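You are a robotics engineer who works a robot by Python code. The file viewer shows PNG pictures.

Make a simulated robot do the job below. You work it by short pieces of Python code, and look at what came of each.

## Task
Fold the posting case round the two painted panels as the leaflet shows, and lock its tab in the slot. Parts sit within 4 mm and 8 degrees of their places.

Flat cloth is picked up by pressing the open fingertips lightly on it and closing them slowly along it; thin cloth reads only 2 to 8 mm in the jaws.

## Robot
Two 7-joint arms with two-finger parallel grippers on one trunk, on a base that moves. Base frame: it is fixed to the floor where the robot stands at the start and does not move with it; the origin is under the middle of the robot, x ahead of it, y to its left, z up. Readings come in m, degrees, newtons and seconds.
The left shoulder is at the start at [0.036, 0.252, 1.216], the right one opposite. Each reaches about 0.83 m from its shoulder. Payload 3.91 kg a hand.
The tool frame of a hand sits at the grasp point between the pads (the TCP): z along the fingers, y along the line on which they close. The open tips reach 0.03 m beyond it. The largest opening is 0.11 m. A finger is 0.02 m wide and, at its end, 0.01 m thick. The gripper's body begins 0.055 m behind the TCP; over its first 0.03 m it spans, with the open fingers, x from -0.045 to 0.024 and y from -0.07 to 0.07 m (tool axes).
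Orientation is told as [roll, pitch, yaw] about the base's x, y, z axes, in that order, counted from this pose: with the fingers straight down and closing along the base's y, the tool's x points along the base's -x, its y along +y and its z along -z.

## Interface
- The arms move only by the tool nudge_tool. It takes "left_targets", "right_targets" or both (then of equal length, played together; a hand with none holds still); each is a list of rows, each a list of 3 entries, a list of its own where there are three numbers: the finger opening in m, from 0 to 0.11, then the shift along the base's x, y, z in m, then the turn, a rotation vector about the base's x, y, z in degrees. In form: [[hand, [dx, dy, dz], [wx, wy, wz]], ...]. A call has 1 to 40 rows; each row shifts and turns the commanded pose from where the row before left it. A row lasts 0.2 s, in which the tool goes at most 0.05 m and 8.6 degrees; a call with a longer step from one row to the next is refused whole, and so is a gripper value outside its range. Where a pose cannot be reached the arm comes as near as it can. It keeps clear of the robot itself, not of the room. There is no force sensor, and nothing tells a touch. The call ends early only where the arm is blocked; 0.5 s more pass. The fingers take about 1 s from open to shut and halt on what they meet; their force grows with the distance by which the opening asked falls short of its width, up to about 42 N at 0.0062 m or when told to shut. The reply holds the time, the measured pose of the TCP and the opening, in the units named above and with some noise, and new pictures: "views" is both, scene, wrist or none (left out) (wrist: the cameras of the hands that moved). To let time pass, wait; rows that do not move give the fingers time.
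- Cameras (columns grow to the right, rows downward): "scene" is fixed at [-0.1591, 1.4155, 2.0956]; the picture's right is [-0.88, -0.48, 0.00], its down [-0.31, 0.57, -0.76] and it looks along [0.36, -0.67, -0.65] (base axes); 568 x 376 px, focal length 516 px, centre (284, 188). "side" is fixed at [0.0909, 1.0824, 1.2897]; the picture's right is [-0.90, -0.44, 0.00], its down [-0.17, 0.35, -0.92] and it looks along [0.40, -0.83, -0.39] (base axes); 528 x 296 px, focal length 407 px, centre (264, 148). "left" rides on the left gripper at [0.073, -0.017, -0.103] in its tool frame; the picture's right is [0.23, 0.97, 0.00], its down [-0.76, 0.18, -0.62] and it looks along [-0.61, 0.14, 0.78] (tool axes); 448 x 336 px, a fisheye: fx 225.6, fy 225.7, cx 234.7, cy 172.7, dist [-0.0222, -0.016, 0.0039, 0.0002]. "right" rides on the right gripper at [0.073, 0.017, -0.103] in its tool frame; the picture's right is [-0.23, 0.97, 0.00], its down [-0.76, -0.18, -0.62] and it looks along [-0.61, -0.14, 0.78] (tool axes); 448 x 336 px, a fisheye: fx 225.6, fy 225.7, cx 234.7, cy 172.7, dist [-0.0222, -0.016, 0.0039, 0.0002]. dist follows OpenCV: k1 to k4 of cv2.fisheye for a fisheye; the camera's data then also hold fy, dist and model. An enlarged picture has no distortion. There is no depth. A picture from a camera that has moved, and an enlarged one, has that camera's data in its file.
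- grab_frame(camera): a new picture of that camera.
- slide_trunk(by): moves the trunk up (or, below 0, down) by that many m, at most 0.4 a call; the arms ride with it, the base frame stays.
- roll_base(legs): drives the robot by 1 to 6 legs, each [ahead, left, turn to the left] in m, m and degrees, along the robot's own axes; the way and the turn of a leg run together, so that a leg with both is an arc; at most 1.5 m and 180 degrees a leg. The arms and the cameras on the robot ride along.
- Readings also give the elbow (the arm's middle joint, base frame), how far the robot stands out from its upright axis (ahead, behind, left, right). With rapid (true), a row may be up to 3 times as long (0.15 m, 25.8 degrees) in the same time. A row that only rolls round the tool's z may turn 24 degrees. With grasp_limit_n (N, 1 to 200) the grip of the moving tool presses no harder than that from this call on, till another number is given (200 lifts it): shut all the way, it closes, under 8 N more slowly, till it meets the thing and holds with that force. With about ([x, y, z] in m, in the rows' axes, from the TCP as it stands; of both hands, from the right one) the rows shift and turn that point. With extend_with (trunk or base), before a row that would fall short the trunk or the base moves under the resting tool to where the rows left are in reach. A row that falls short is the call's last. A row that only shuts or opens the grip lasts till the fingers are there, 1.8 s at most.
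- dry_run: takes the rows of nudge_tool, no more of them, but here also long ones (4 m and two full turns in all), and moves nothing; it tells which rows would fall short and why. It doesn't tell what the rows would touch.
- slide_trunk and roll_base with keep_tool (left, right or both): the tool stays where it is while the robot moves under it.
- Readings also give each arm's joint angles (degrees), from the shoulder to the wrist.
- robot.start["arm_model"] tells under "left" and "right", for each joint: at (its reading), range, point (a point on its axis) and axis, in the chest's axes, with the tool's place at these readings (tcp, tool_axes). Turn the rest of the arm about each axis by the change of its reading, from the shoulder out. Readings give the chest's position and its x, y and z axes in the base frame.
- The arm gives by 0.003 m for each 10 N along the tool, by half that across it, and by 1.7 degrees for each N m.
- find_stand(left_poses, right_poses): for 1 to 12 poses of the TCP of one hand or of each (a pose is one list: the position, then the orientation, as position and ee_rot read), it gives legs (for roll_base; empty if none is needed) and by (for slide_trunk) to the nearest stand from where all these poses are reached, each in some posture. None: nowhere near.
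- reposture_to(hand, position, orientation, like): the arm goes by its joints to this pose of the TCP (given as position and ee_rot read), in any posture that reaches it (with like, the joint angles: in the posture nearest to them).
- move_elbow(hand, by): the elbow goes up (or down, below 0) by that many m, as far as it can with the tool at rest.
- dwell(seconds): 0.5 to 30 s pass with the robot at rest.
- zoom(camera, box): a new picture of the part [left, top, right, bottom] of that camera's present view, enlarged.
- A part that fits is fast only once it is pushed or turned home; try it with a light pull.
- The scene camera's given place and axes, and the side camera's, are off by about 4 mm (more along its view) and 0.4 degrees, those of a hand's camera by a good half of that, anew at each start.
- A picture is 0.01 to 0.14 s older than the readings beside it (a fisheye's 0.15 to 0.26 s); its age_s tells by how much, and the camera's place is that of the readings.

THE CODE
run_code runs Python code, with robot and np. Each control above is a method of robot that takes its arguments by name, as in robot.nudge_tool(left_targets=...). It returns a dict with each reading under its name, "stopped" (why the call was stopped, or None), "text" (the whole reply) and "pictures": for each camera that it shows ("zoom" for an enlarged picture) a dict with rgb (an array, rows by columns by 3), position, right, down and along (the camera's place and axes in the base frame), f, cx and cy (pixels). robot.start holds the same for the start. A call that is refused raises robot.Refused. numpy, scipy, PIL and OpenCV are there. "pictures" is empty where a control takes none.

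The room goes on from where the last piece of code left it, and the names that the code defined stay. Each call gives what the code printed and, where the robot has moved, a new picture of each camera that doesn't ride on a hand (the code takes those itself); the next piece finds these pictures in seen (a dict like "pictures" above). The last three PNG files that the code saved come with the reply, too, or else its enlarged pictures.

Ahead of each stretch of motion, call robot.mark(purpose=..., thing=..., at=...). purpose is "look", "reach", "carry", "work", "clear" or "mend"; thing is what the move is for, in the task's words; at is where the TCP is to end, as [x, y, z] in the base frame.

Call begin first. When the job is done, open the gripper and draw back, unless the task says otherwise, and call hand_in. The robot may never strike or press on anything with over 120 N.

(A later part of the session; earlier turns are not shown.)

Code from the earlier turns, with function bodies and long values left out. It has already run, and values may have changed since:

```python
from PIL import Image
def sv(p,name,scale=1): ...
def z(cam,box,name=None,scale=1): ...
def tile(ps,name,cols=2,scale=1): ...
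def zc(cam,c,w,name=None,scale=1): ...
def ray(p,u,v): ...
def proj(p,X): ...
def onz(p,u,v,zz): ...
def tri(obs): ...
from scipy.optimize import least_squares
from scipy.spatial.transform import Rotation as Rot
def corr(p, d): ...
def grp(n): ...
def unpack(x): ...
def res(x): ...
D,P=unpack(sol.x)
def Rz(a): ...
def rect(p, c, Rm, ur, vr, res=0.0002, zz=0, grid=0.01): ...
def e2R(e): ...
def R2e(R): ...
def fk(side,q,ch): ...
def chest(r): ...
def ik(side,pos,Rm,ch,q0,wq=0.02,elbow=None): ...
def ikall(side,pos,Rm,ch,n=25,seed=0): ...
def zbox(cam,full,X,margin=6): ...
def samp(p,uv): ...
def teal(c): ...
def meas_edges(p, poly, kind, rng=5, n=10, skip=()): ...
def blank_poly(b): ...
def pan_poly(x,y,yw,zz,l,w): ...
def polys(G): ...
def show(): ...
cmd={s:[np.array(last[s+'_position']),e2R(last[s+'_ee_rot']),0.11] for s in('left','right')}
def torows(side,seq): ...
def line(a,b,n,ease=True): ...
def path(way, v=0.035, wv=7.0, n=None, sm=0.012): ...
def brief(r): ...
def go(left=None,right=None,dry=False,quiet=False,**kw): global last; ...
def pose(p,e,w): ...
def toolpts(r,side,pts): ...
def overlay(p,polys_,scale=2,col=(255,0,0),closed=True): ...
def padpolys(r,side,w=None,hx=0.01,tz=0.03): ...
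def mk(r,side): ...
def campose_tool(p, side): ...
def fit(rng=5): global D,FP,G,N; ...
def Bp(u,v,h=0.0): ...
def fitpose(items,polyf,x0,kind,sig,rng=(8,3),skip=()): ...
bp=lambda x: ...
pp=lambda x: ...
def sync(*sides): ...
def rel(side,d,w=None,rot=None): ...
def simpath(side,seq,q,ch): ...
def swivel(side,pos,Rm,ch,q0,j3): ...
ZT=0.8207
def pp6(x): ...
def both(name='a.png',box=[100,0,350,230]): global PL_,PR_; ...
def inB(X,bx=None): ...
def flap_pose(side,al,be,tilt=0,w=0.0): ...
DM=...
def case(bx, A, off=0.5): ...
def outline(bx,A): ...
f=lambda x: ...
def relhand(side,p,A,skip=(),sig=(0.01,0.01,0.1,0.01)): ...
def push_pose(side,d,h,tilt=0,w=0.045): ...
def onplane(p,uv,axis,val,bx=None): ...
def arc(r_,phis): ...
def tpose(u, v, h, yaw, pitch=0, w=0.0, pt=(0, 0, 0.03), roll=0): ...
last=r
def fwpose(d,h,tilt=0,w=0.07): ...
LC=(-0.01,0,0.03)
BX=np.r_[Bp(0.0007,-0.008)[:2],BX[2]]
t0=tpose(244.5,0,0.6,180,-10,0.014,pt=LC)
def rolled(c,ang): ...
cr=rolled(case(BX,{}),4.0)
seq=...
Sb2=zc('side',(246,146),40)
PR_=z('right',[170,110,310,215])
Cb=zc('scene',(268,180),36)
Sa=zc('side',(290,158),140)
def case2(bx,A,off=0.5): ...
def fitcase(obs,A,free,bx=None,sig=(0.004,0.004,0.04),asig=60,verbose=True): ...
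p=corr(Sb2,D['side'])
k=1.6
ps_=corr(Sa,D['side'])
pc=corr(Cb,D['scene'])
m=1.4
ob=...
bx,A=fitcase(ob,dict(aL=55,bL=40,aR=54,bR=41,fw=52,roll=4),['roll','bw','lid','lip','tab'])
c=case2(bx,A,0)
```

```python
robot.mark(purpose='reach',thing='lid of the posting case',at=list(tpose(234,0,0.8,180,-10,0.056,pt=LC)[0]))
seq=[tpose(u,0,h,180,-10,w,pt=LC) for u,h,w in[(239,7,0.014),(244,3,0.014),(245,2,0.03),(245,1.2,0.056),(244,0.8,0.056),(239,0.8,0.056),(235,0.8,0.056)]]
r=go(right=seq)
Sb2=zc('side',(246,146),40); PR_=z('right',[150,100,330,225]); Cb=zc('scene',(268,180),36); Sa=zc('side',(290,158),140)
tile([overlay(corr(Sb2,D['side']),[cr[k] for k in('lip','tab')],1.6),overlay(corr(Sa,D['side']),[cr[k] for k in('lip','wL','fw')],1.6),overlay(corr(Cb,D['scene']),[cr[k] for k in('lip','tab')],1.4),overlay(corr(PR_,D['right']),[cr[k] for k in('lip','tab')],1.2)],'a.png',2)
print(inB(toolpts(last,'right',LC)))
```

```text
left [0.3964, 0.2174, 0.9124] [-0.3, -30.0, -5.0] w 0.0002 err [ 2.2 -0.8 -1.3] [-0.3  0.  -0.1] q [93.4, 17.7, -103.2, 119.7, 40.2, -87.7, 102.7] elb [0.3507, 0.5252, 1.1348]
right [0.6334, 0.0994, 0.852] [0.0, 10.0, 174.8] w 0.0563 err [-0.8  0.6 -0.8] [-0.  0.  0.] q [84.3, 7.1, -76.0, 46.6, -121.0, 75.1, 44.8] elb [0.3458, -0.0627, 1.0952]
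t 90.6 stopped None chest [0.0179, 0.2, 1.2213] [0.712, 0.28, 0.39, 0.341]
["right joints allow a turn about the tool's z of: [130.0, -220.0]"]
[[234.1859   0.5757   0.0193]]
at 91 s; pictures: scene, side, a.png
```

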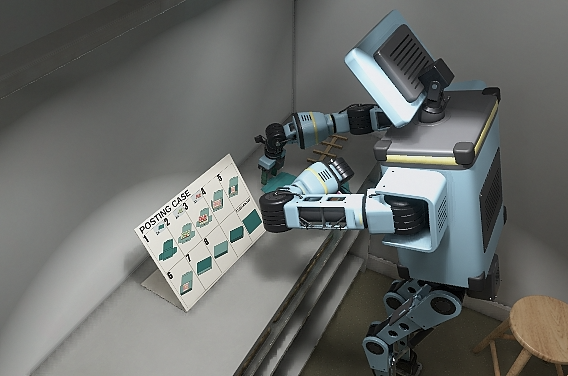

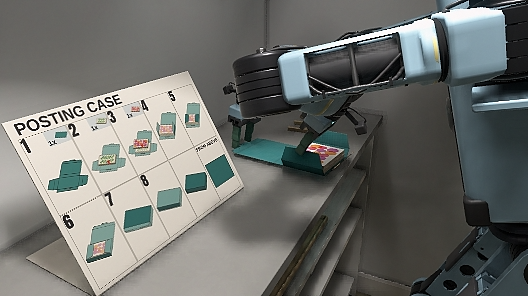

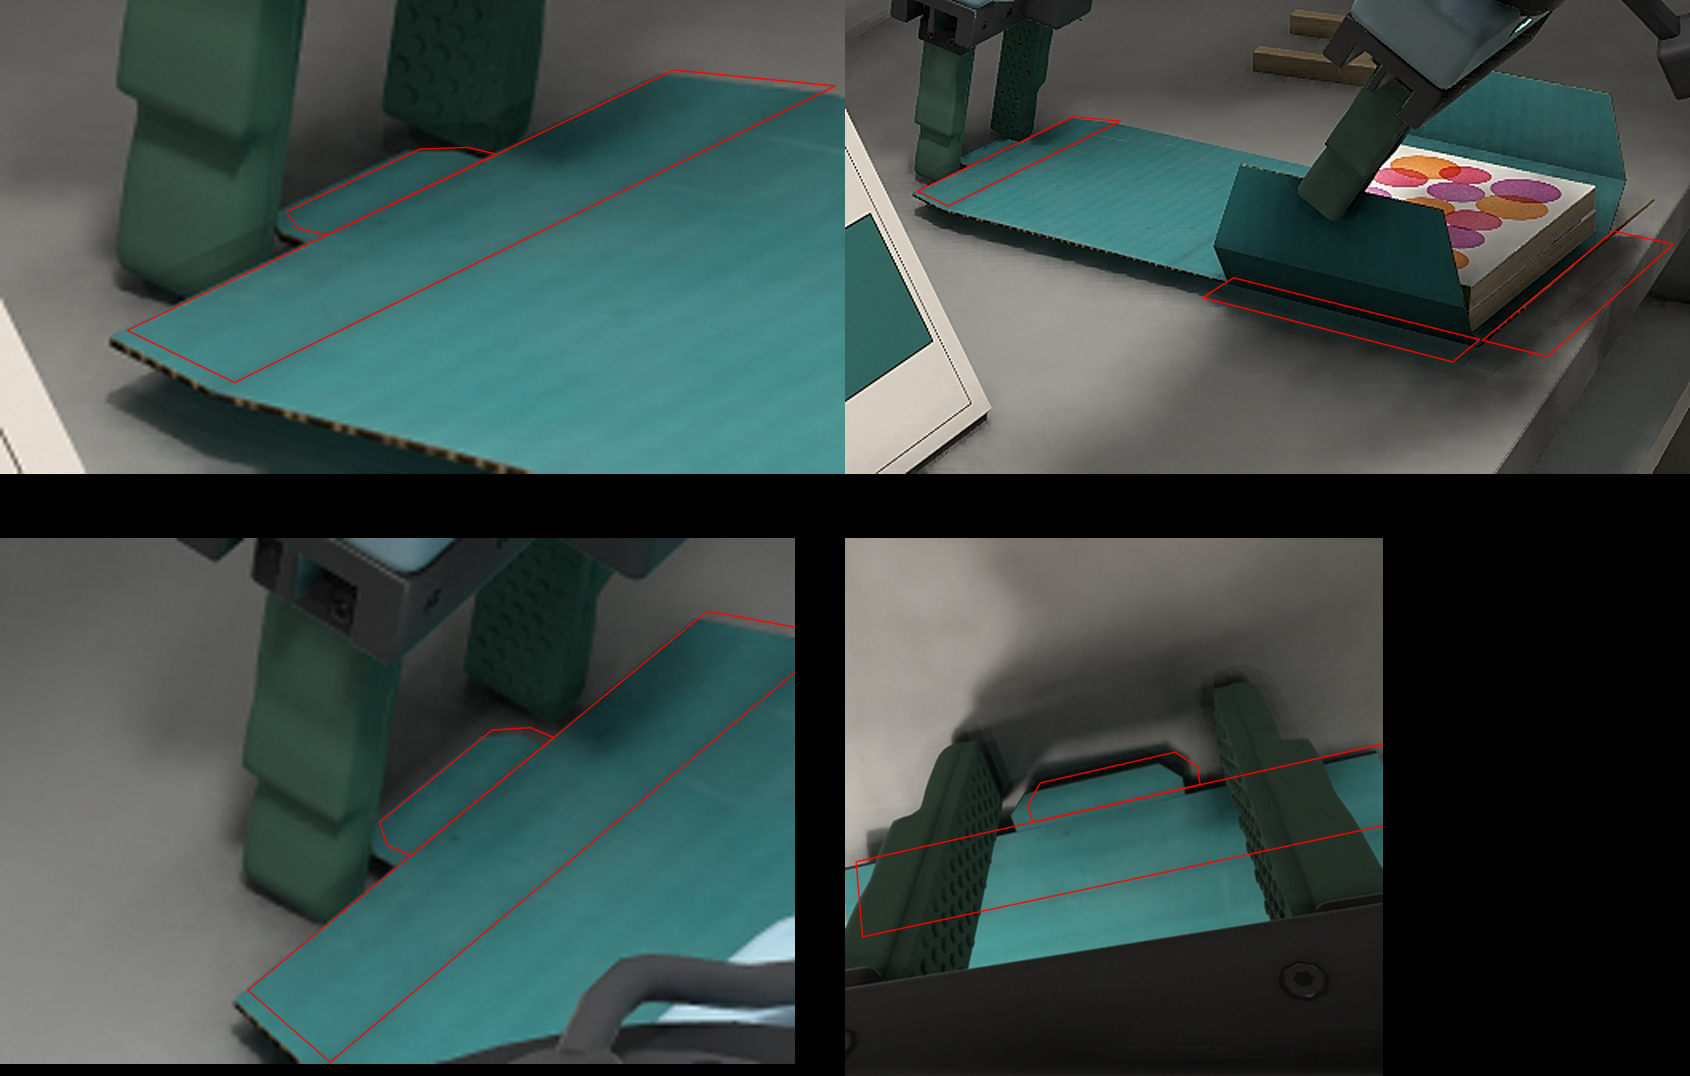

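```python
def Epos(th,pre=2.3):
    a=np.radians([th,2*th,2.25*th]); Ls=np.array([29.5,119.3,23.0]); e=np.array([np.sum(Ls*np.cos(a)),np.sum(Ls*np.sin(a))])
    e=e*(1-pre/np.linalg.norm(e)); return 58.7+e[0],0.75+e[1]
CP=(-0.01,0,0.0245)
seq=[tpose(231,1,6.2,180,-10,0.056,pt=CP),tpose(228.4,2,7,180,-10,0.056,pt=CP),tpose(227.9,2,13,180,-10,0.056,pt=CP)]
for th,pt_ in[(4.2,-10),(7,-9),(10,-7),(13.5,-4),(17,0),(20.5,4),(24,7)]:
    u,h=Epos(th); seq.append(tpose(u,2,h,180,pt_,0.056,pt=CP))
l0=tuple(cmd['left']); l1=rel('left',[0,0,-0.0105])
sl=[l0]*3+line(l0,l1,4)
rr=go(left=sl,right=seq,dry=True); assert 'every row' in rr['text']
robot.mark(purpose='work',thing='lid of the posting case',at=list(tpose(75,2,163,180,10,0.056,pt=CP)[0]))
r=go(left=sl,right=seq)
Sa=zc('side',(290,140),150); Cb=zc('scene',(290,180),90); PR_=z('right',[130,90,350,235]); PL_=z('left',[90,40,330,230])
tile([overlay(Sa,[],1.6),overlay(Cb,[],1.4),overlay(PR_,[],1.2),overlay(PL_,[],1.2)],'a.png',2)
```

```text
dry 10 every row is in reach
left [0.395, 0.2173, 0.903] [-0.2, -30.0, -5.1] w 0.0002 err [ 0.8 -0.9 -0.2] [-0.2  0.  -0.1] q [92.3, 17.5, -103.9, 118.8, 38.9, -87.0, 102.7] elb [0.35, 0.5235, 1.1234]
right [0.5839, 0.1048, 0.9636] [0.2, -6.8, 174.6] w 0.056 err [-1.3 -0.4  1.4] [-0.2 -0.2 -0.2] q [91.7, 10.1, -70.4, 55.7, -106.9, 99.5, 48.0] elb [0.3597, -0.0833, 1.1368]
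t 93.2 stopped None chest [0.0179, 0.2, 1.2213] [0.696, 0.28, 0.389, 0.362]
["left joints allow a turn about the tool's z of: [190.0, -140.0]", "right joints allow a turn about the tool's z of: [130.0, -220.0]"]
at 93 s; pictures: scene, side, a.png
```

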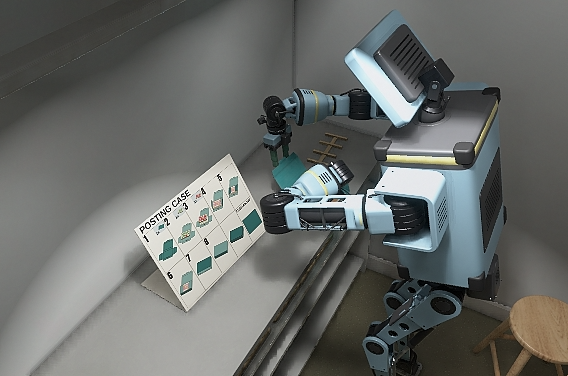

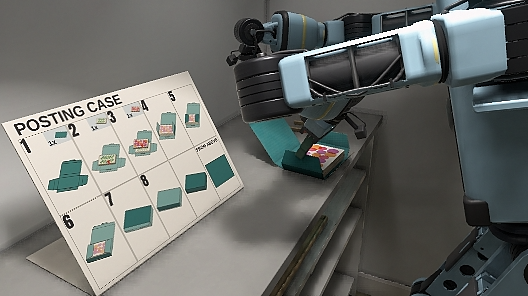

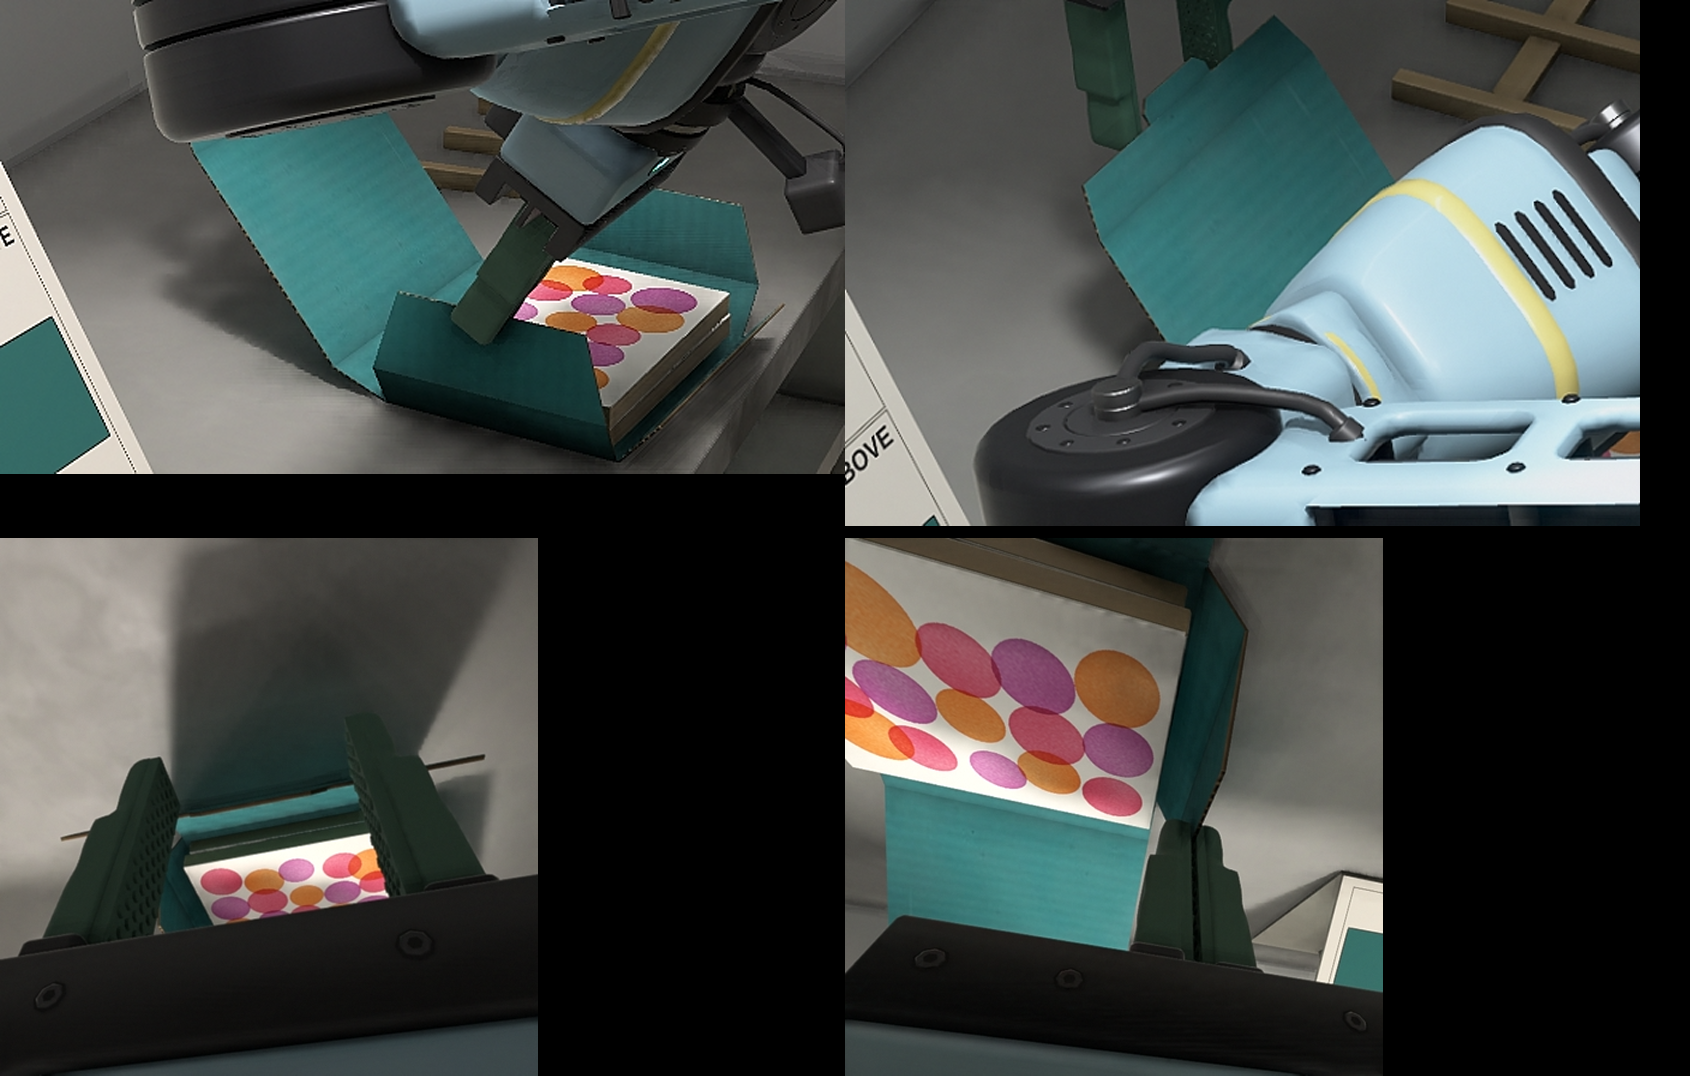

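```python
seq=[]
for th,pt_,pre in[(27.5,8,2.3),(31,8,2.0),(34.5,6,1.5),(38,4,1.2),(40.5,2,1.0)]:
    u,h=Epos(th,pre); seq.append(tpose(u,2,h,180,pt_,0.056,pt=CP))
print(u,h)
r=go(right=seq)
Sa=zc('side',(290,130),150); Cb=zc('scene',(290,165),90); PR_=z('right',[130,90,350,235]); PL_=z('left',[90,40,330,230])
cc=case(BX,dict(bw=40,lid=41,lip=10,aL=49,bL=45,aR=54,bR=41,fw=52))
ks=('bw','lid','lip','tab','wL','fL','fw')
tile([overlay(corr(Sa,D['side']),[cc[k] for k in ks],1.6),overlay(corr(Cb,D['scene']),[cc[k] for k in ks],1.4),overlay(corr(PR_,D['right']),[cc[k] for k in ks],1.2),overlay(corr(PL_,D['left']),[cc[k] for k in ks],1.2)],'a.png',2)
grip=tpose(100,46,146,-90,0,0.035,roll=-55)
sl=path([rel('left',[0,0,0],0.035),tpose(0,100,80,-5,-28,0.035),tpose(30,130,140,-50,-15,0.035,roll=-25),tpose(95,110,172,-90,0,0.035,roll=-55),grip],v=0.03,wv=8)
print(len(sl)); go(left=sl,dry=True)
```

```text
99.0968117726224 159.7662892691992
left [0.395, 0.2174, 0.9027] [-0.2, -30.0, -5.1] w 0.0002 err [ 0.8 -0.8 -0.5] [-0.2  0.  -0.1] q [92.2, 17.5, -104.0, 118.8, 38.8, -86.9, 102.7] elb [0.35, 0.5235, 1.1234]
right [0.5046, 0.1131, 1.0048] [0.0, -2.1, 174.7] w 0.0561 err [-0.6  0.6  0.2] [ 0.   0.1 -0.1] q [94.0, 21.8, -75.1, 88.2, -100.7, 100.1, 69.4] elb [0.3506, -0.1494, 1.1508]
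t 95.1 stopped None chest [0.0177, 0.2001, 1.2217] [0.607, 0.28, 0.389, 0.421]
["right joints allow a turn about the tool's z of: [100.0, -240.0]"]
19
dry 19 every row is in reach
at 95 s; pictures: scene, side, a.png
```

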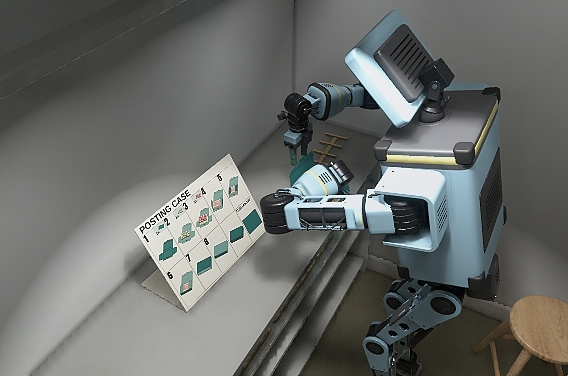

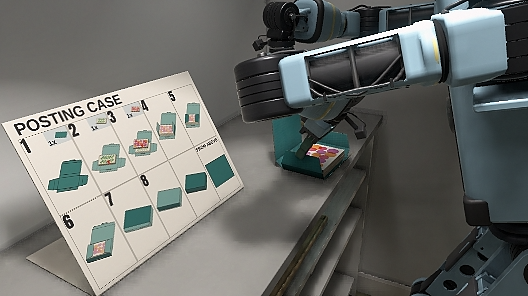

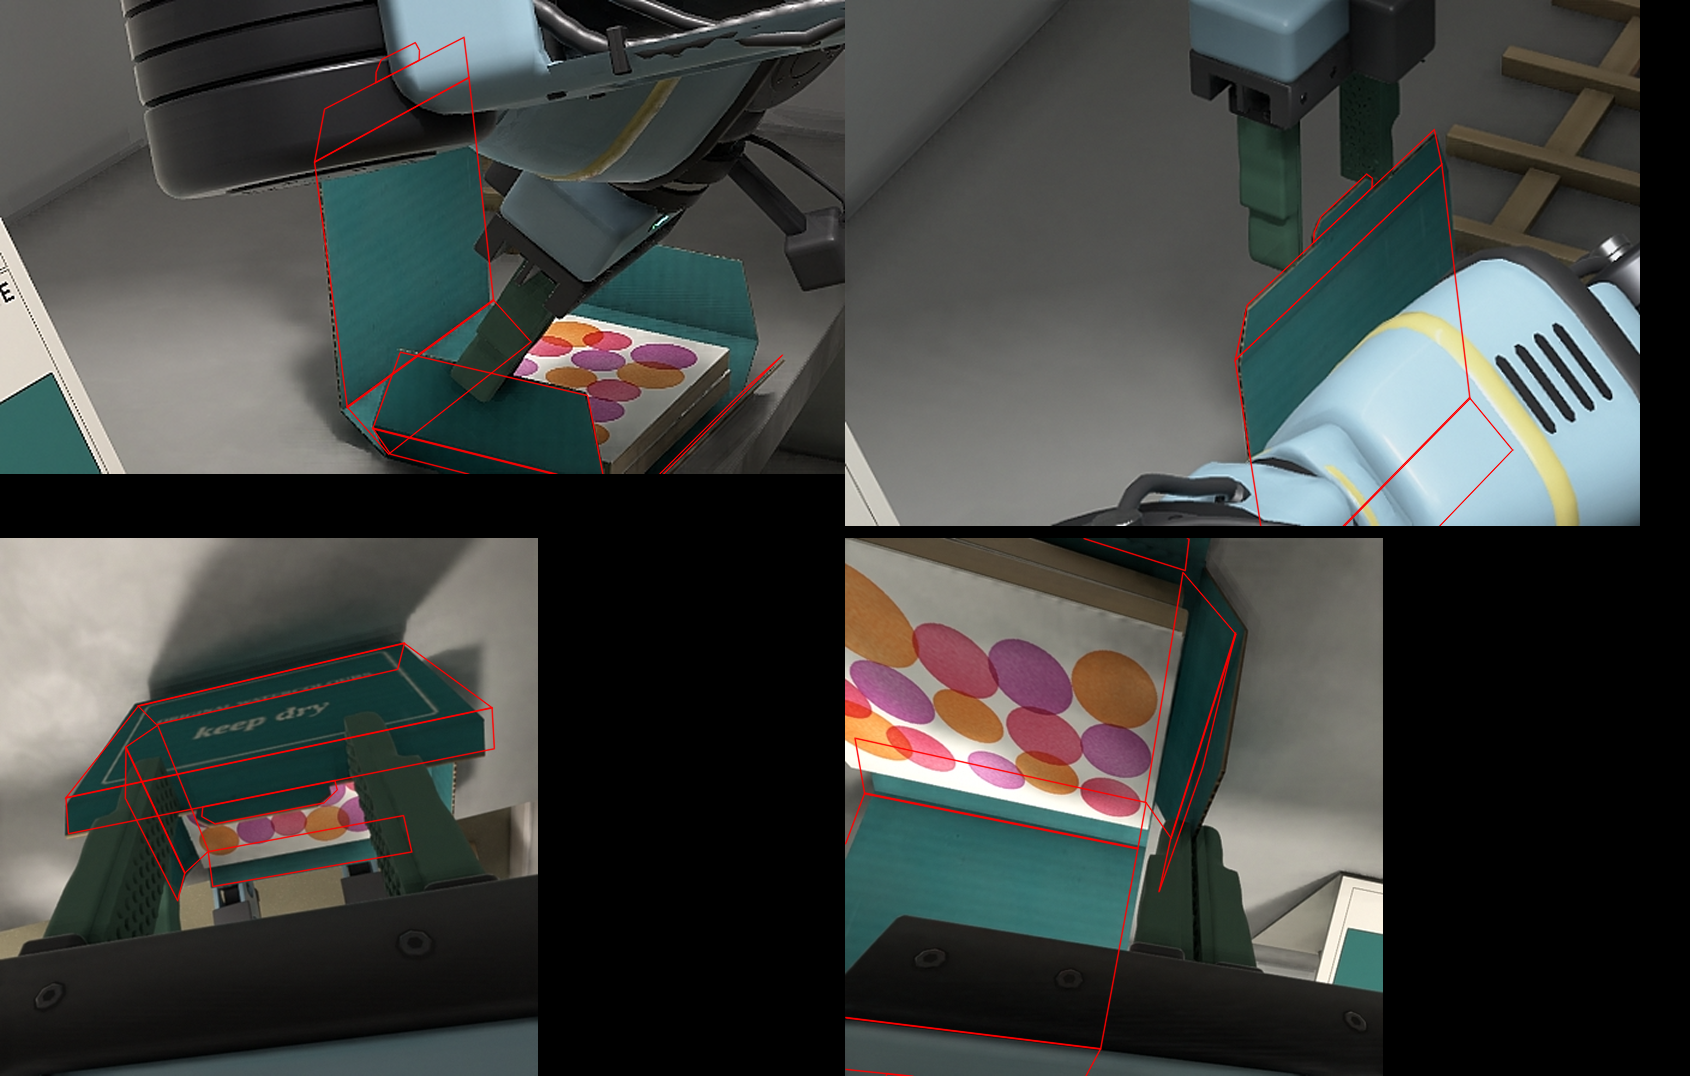

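```python
ps_=corr(Sa,D['side']); pc=corr(Cb,D['scene']); pr_=corr(PR_,D['right']); k=1.6; m=1.4; n_=1.2
ob=[(ps_,'lid',3,(341/k,408/k),0.5),(ps_,'lid',0,(492/k,301/k),0.5),(ps_,'wL',3,(387/k,457/k),-0.5),(ps_,'wR',1,(757/k,339/k),0.5),(ps_,'fw',1,(783/k,360/k),0),
 (pc,'lip',2,((1245-845)/m,308/m),0),(pc,'lip',3,((1238-845)/m,361/m),0),(pc,'lip',1,((1434-845)/m,134/m),0),(pc,'lip',0,((1447-845)/m,172/m),0.5),
 (pr_,'lip',2,(64/n_,(836-538)/n_),0),(pr_,'lip',1,(485/n_,(753-538)/n_),0),(pr_,'lip',0,(482/n_,(713-538)/n_),-0.5),(pr_,'lip',3,(66/n_,(799-538)/n_),-0.5)]
bx,A=fitcase(ob,dict(bw=40,lid=41,lip=10,aL=49,bL=45,aR=54,bR=41,fw=52),['bw','lid','lip','roll'],asig=20)
BX=bx; c=case2(bx,A,0); print([inB(c[k][0]/2+c[k][-1]/2)[0] for k in('bw','lid','lip','tab')])
print(inB(cmd['right'][0]+cmd['right'][1]@LC))
tc=inB(c['tab'][0]/2+c['tab'][-1]/2)[0]
grip=tpose(tc[0]+0.3,47,tc[2]-12.5,-90,0,0.032,roll=-55)
o=rel('left',[0,0,0],0.032)
sl=path([o,tpose(0,98,82,-5,-28,0.032),tpose(30,118,140,-50,-15,0.032,roll=-25),tpose(tc[0]-4,98,178,-90,0,0.032,roll=-55),tpose(tc[0],80,170.5,-90,0,0.032,roll=-55),grip],v=0.03,wv=8)
sr=[(cmd['right'][0],cmd['right'][1],w) for w in np.linspace(0.056,0.012,6)]
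fold=[tpose(tc[0]+du,0,tc[2]+dh,180,0,0.012,pt=LC) for du,dh in[(3,7),(-7,1),(-23,1),(-23,-9)]]
go(left=sl,right=sr+[sr[-1]]*(len(sl)-6)+fold,dry=True)
```

```text
[0.3957 0.1235] -5.64 {'bw': 37.6, 'lid': 45.2, 'lip': 4.3, 'aL': 49, 'bL': 45, 'aR': 54, 'bR': 41, 'fw': 52, 'roll': 0.2} res mm [ 0.8  0.8 -0.3  1.4 -0.5  0.3  0.   0.4 -0.4 -0.4  0.2 -0.4 -0.7  1.2  0.3 -0.2  0.  -0.7  0.1 -0.2  0.8 -0.1  1.2  0.3 -1.2  0.7]
[array([58.7   , -0.0027,  0.9212]), array([82.0725, -0.0656, 18.9204]), array([ 97.0248,  -0.4787, 137.279 ]), array([ 98.1884,  -0.5589, 160.2494])]
[[ 99.003   -0.2073 154.2696]]
dry 23 every row is in reach
at 95 s; pictures: scene, side
```

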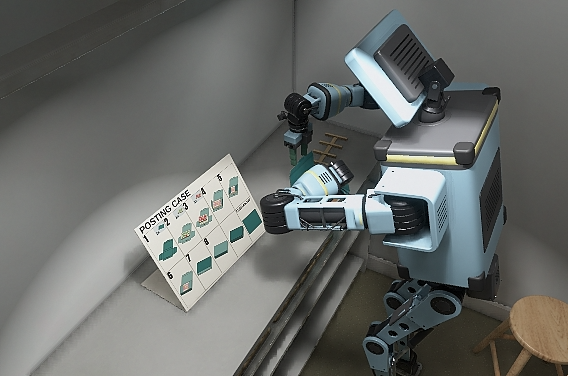

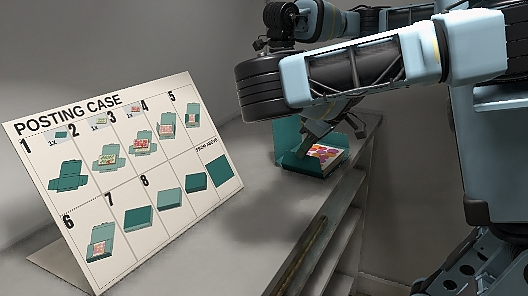

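```python
cr0=inB(cmd['right'][0]+cmd['right'][1]@LC)[0]
sr=[tpose(cr0[0]-0.3,cr0[1],cr0[2],180,p_,w,pt=LC) for p_,w in[(5,0.056),(8,0.056),(9,0.056),(9,0.04),(9,0.025),(9,0.012)]]
robot.mark(purpose='reach',thing='lip of the lid',at=list(grip[0]))
go(left=[o],quiet=True)
r=go(left=sl,right=sr)
Sa=zc('side',(290,115),130); Cb=zc('scene',(292,160),70); PR_=z('right',[130,90,350,235]); PL_=z('left',[120,70,350,230])
cc=case2(BX,A,0)
tile([overlay(corr(Sa,D['side']),[cc[k] for k in ks],1.6),overlay(corr(Cb,D['scene']),[cc[k] for k in ks],1.4),overlay(corr(PR_,D['right']),[cc[k] for k in ks],1.4),overlay(corr(PL_,D['left']),[cc[k] for k in ks],1.4)],'a.png',2)
```

```text
left [0.502, 0.1842, 0.9838] [-0.1, -55.1, -95.6] w 0.0323 err [ 1.3 -0.8 -1.9] [-0.1  0.1 -0. ] q [88.1, 28.0, -82.9, 86.3, 116.5, -47.4, -56.4] elb [0.3297, 0.5811, 1.1159]
right [0.5092, 0.1134, 1.003] [0.0, -8.9, 174.7] w 0.0122 err [ 0.8  1.3 -0. ] [-0.  -0.1  0.3] q [95.4, 19.7, -76.2, 80.8, -94.5, 101.6, 65.6] elb [0.3565, -0.137, 1.1552]
t 100.3 stopped None chest [0.018, 0.2003, 1.2211] [0.623, 0.28, 0.453, 0.411]
["left joints allow a turn about the tool's z of: [120.0, -250.0]", "right joints allow a turn about the tool's z of: [110.0, -230.0]"]
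at 100 s; pictures: scene, side, a.png
```

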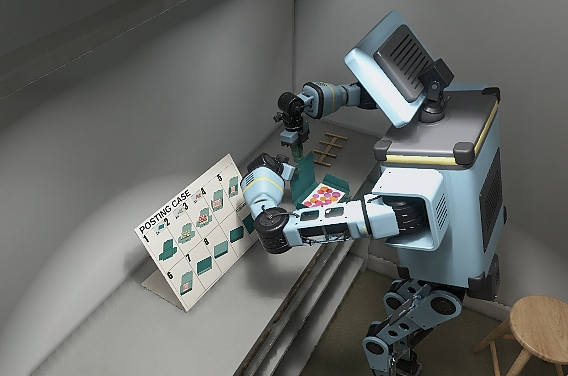

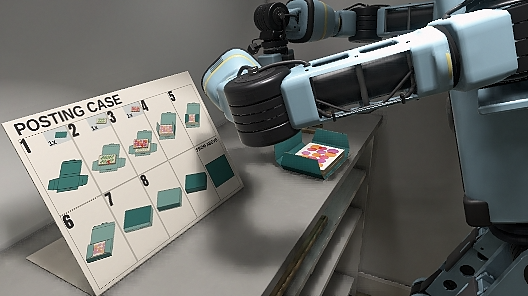

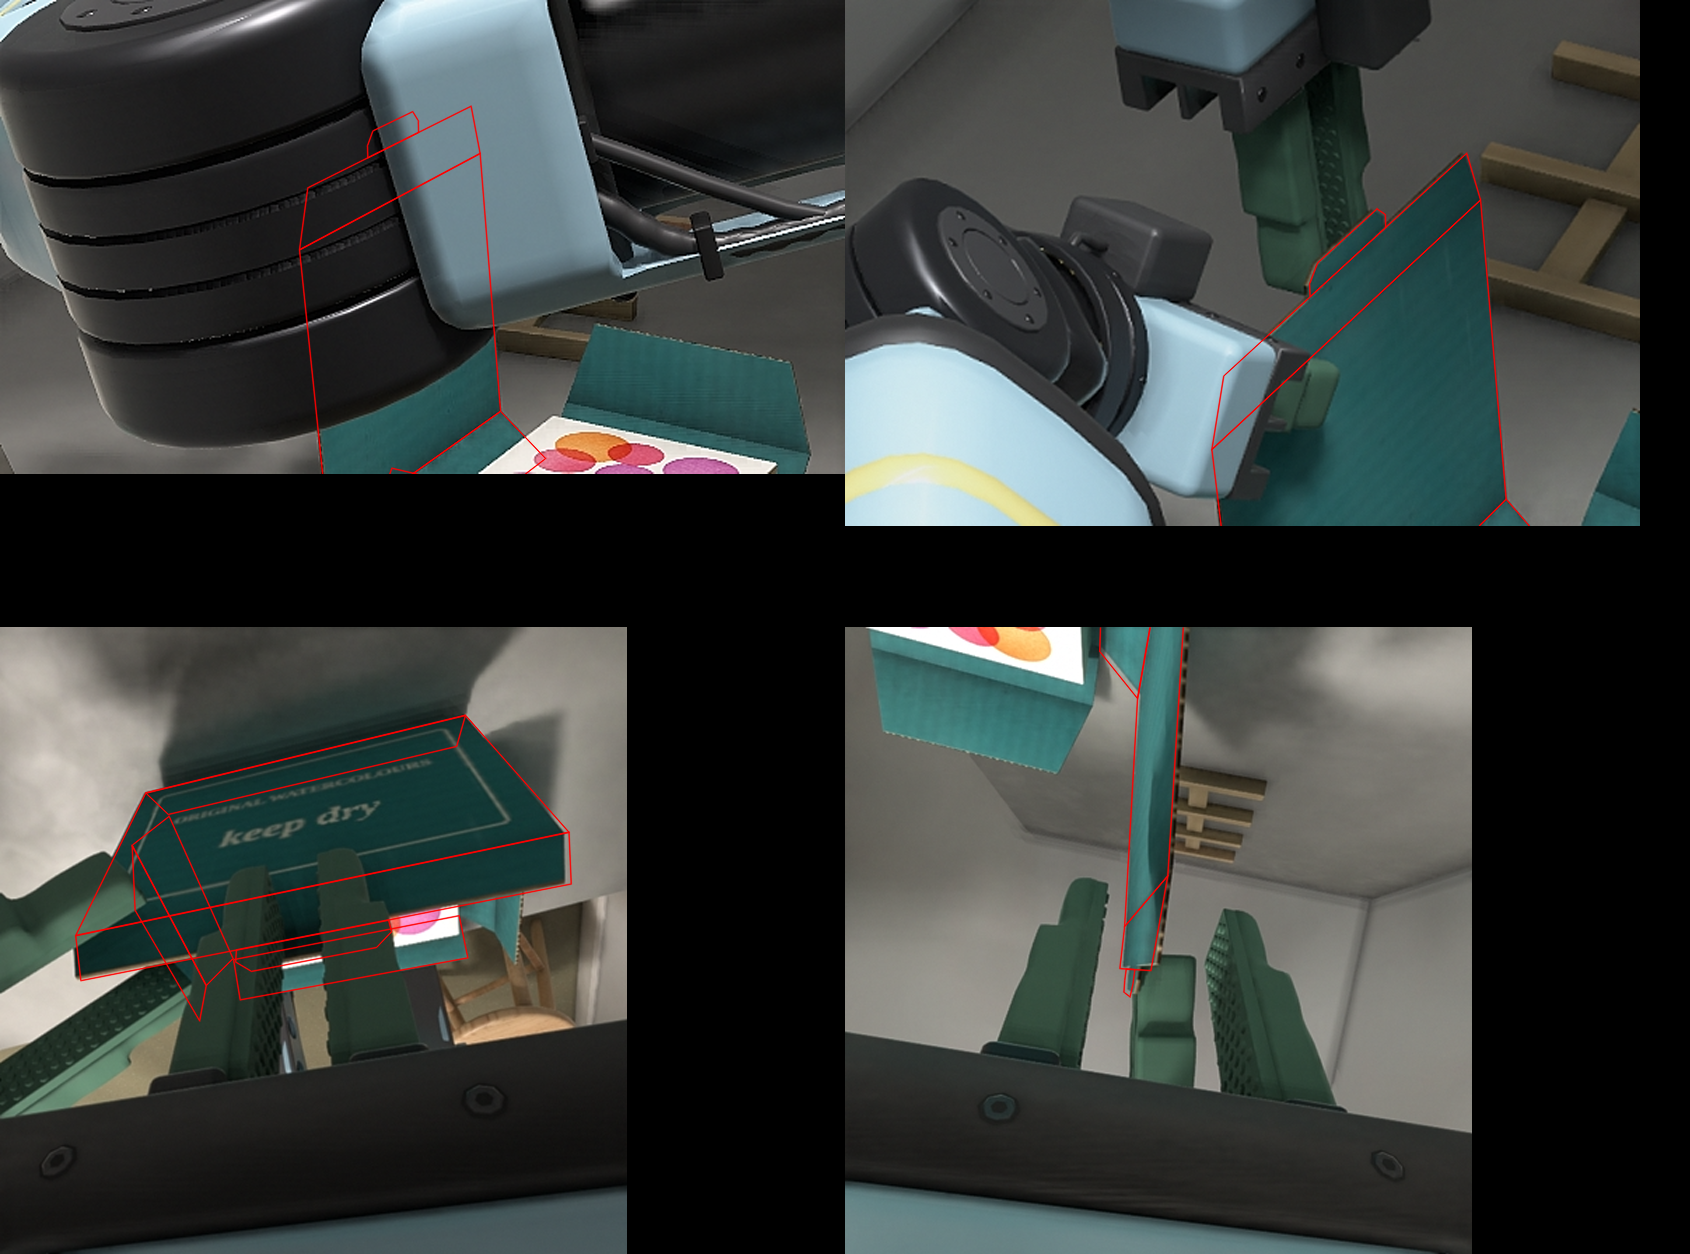

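```python
import inspect
pL=robot.grab_frame(camera='left')['pictures']['left']; pR=robot.grab_frame(camera='right')['pictures']['right']
ps=robot.grab_frame(camera='scene')['pictures']['scene']; pd=robot.grab_frame(camera='side')['pictures']['side']
tile([pL,pR],'a.png',2,2)
c=proj(corr(ps,D['scene']),Bp(0.05,0,0.1))[0]; print(c)
p1=zc('scene',c,130); c2=proj(corr(pd,D['side']),Bp(0.05,0,0.1))[0]; p2=zc('side',c2,170)
tile([p1,p2],'b.png',2,1.5)
print(DM)
```

```text
[312.2019 177.9593]
{'hu': 0.0587, 'hv': 0.0777, 'su': 0.0575, 'wall': 0.0277, 'flap': 0.0399, 'tu': 0.0456, 'fw': 0.0285, 'bw': 0.0295, 'lid': 0.1193, 'lip': 0.023, 'pv': 0.0697, 'tab': 0.01}
at 100 s; pictures: a.png, b.png
```

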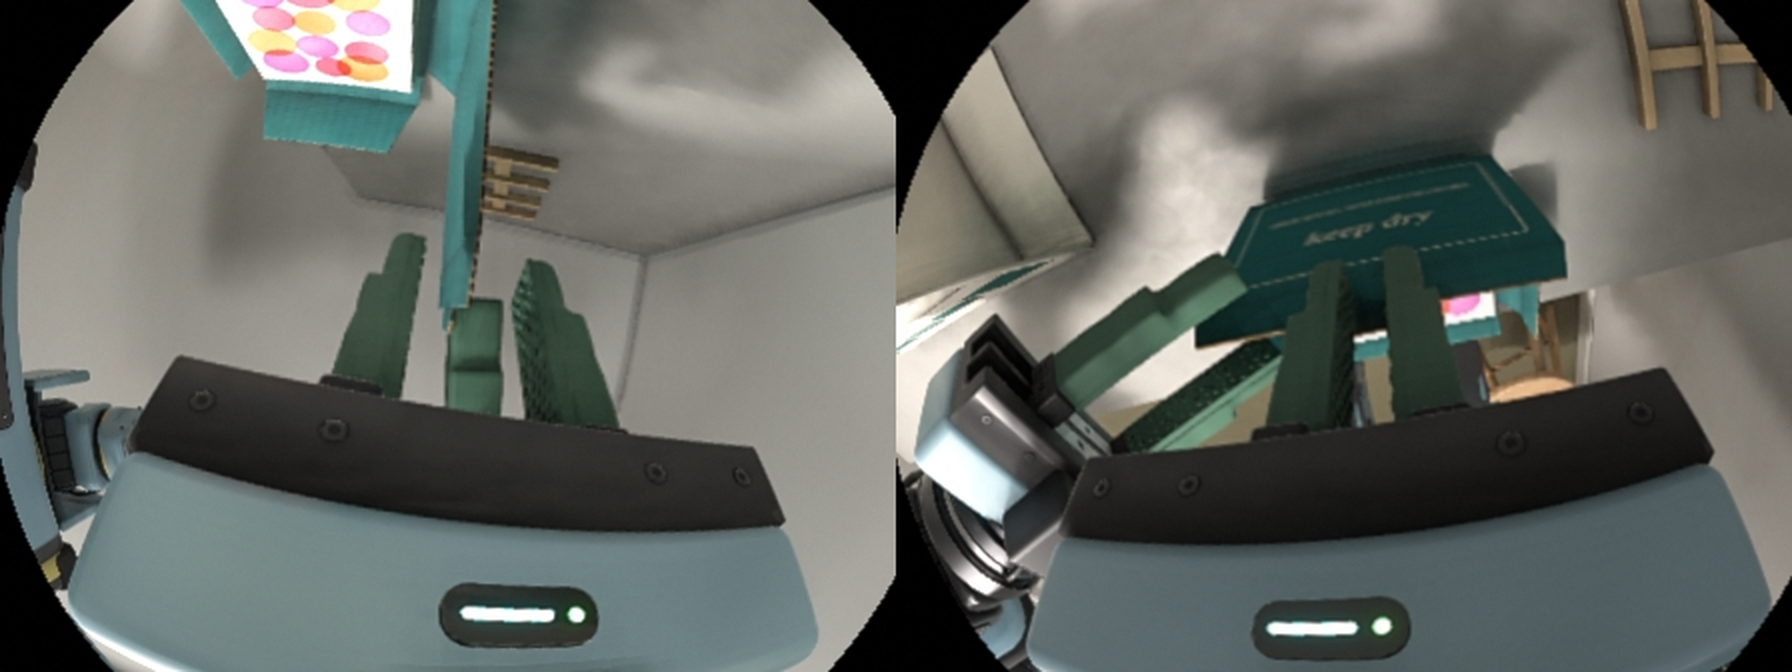

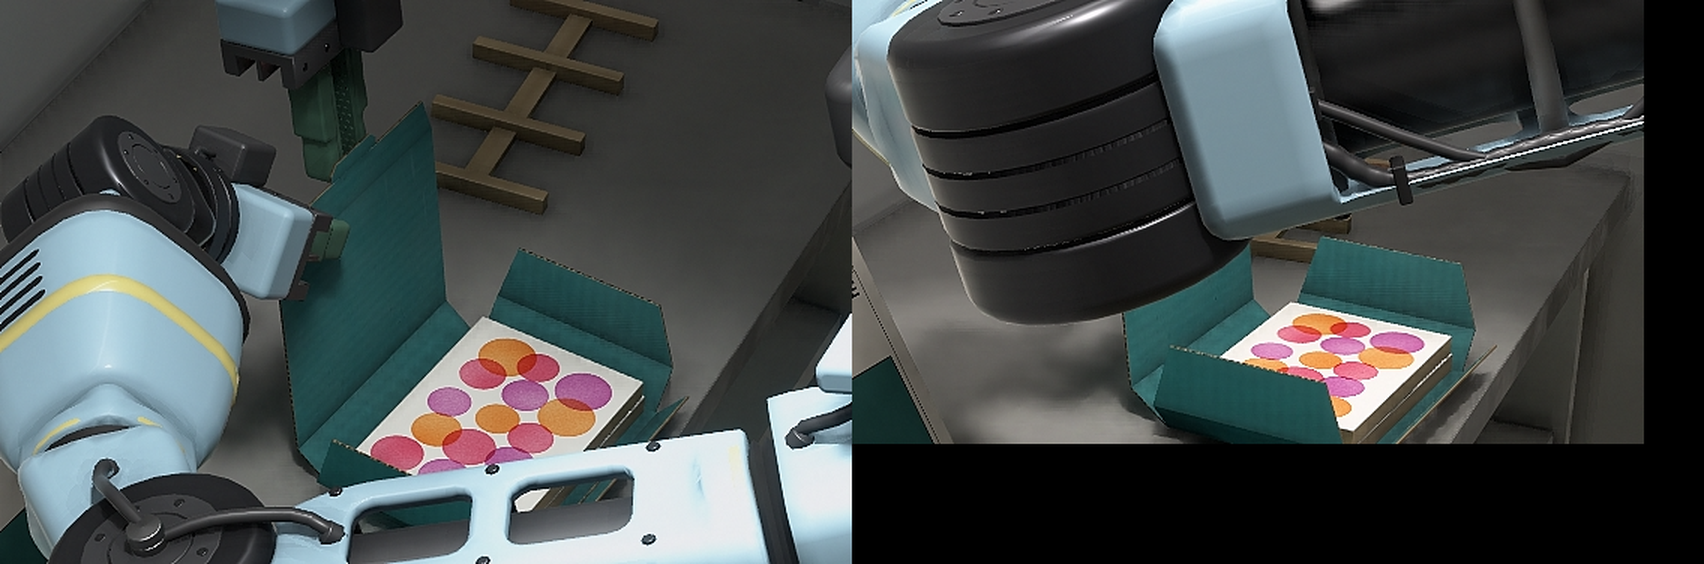

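```python
robot.mark(purpose='work',thing='lip of the posting case',at=[float(x) for x in cmd['left'][0]])
r=go(left=[rel('left',[0,0,0],0.0)])
PL_,PR_=both(box=[140,60,340,210])
pd=robot.grab_frame(camera='scene')['pictures']['scene']
p1=zc('scene',[305,160],70)
tile([PL_,PR_,p1],'a.png',2,1.5)
```

```text
left [0.5017, 0.1838, 0.9836] [-0.2, -55.0, -95.7] w 0.0005 err [ 1.  -1.2 -2.1] [ 0.   0.1 -0.2] q [88.8, 27.9, -84.1, 86.0, 117.9, -47.1, -57.3] elb [0.3289, 0.5794, 1.1207]
right [0.5099, 0.1128, 1.0022] [0.0, -8.8, 174.6] w 0.0122 err [ 1.5  0.7 -0.8] [-0.  -0.2  0.2] q [95.2, 19.7, -76.2, 80.6, -94.6, 101.5, 65.5] elb [0.3538, -0.1331, 1.1551]
t 101.0 stopped None chest [0.0178, 0.2, 1.2215] [0.624, 0.28, 0.451, 0.411]
["left joints allow a turn about the tool's z of: [120.0, -250.0]"]
at 101 s; pictures: scene, side, a.png
```

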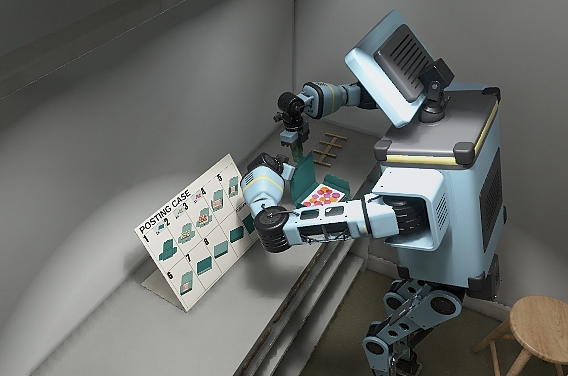

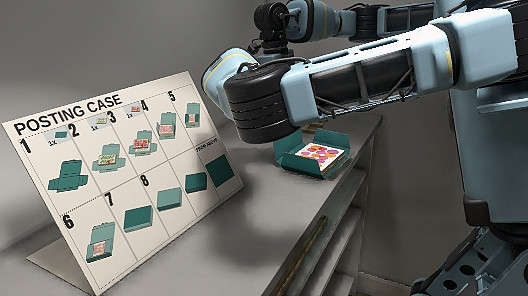

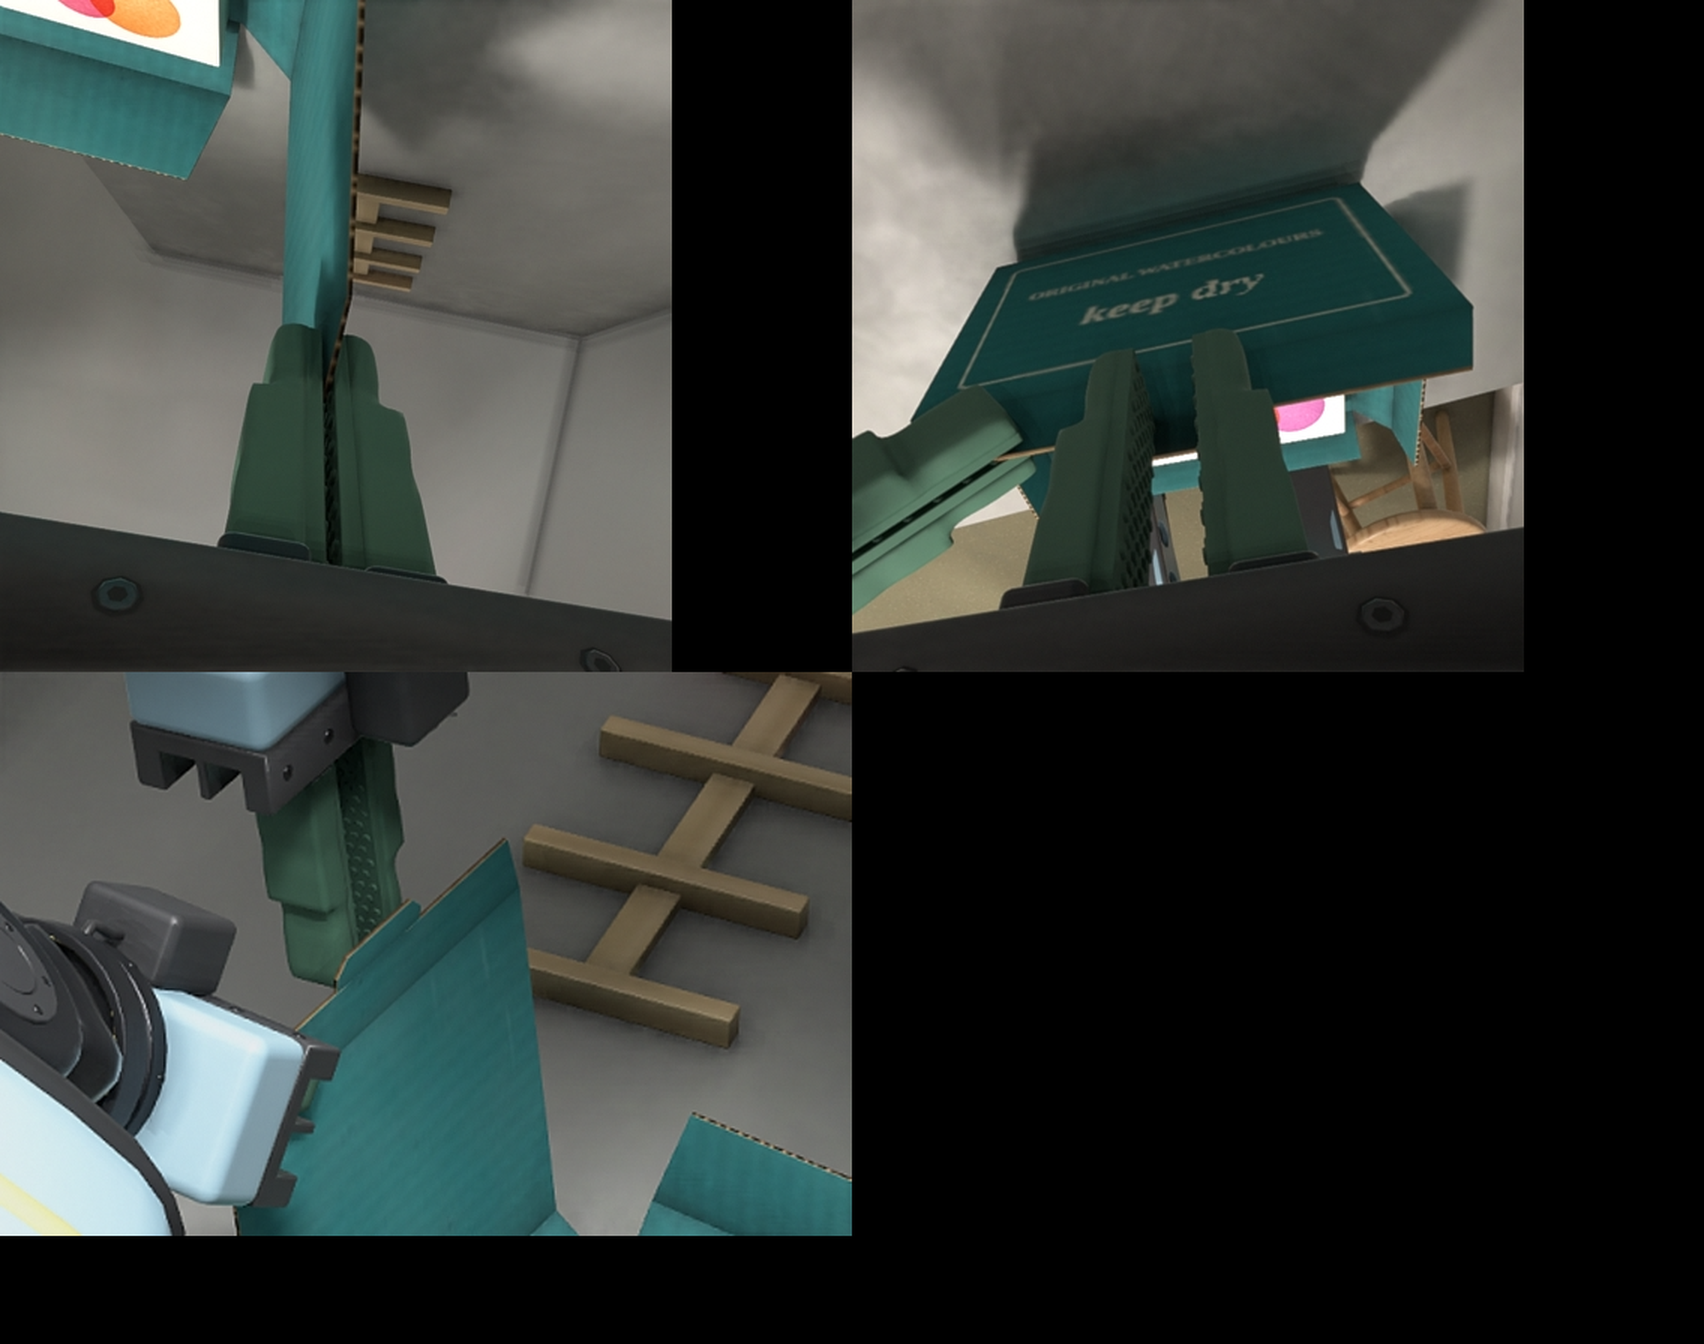

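```python
PR2=z('right',[220,100,340,190]); p1=zc('scene',[305,152],36)
print(PR2['rgb'].shape,p1['rgb'].shape, D.keys())
c=case2(BX,A,0)
im1=overlay(corr(PR2,D['right']) if 'right' in D else PR2,[c['lip'],c['tab'],c['lid']],2)
im2=overlay(corr(p1,D['scene']),[c['lip'],c['tab'],c['lid']],2)
tile([im1,im2],'a.png',2,1)
print(inB(toolpts(last,'right',[LC])), inB(toolpts(last,'left',[(0,0,0.03),(0,0,0)])))
```

```text
(448, 448, 3) (376, 568, 3) dict_keys(['left', 'right', 'side', 'scene'])
[[100.2386   0.5301 153.383 ]] [[ 99.443   45.8669 145.6928]
 [ 99.5741  70.4411 162.9   ]]
at 101 s; pictures: none, as the robot has not moved
```

```python
Image.fromarray(im1).save('a.png'); Image.fromarray(im2).save('b.png')
```

```text
at 101 s; pictures: a.png, b.png
```

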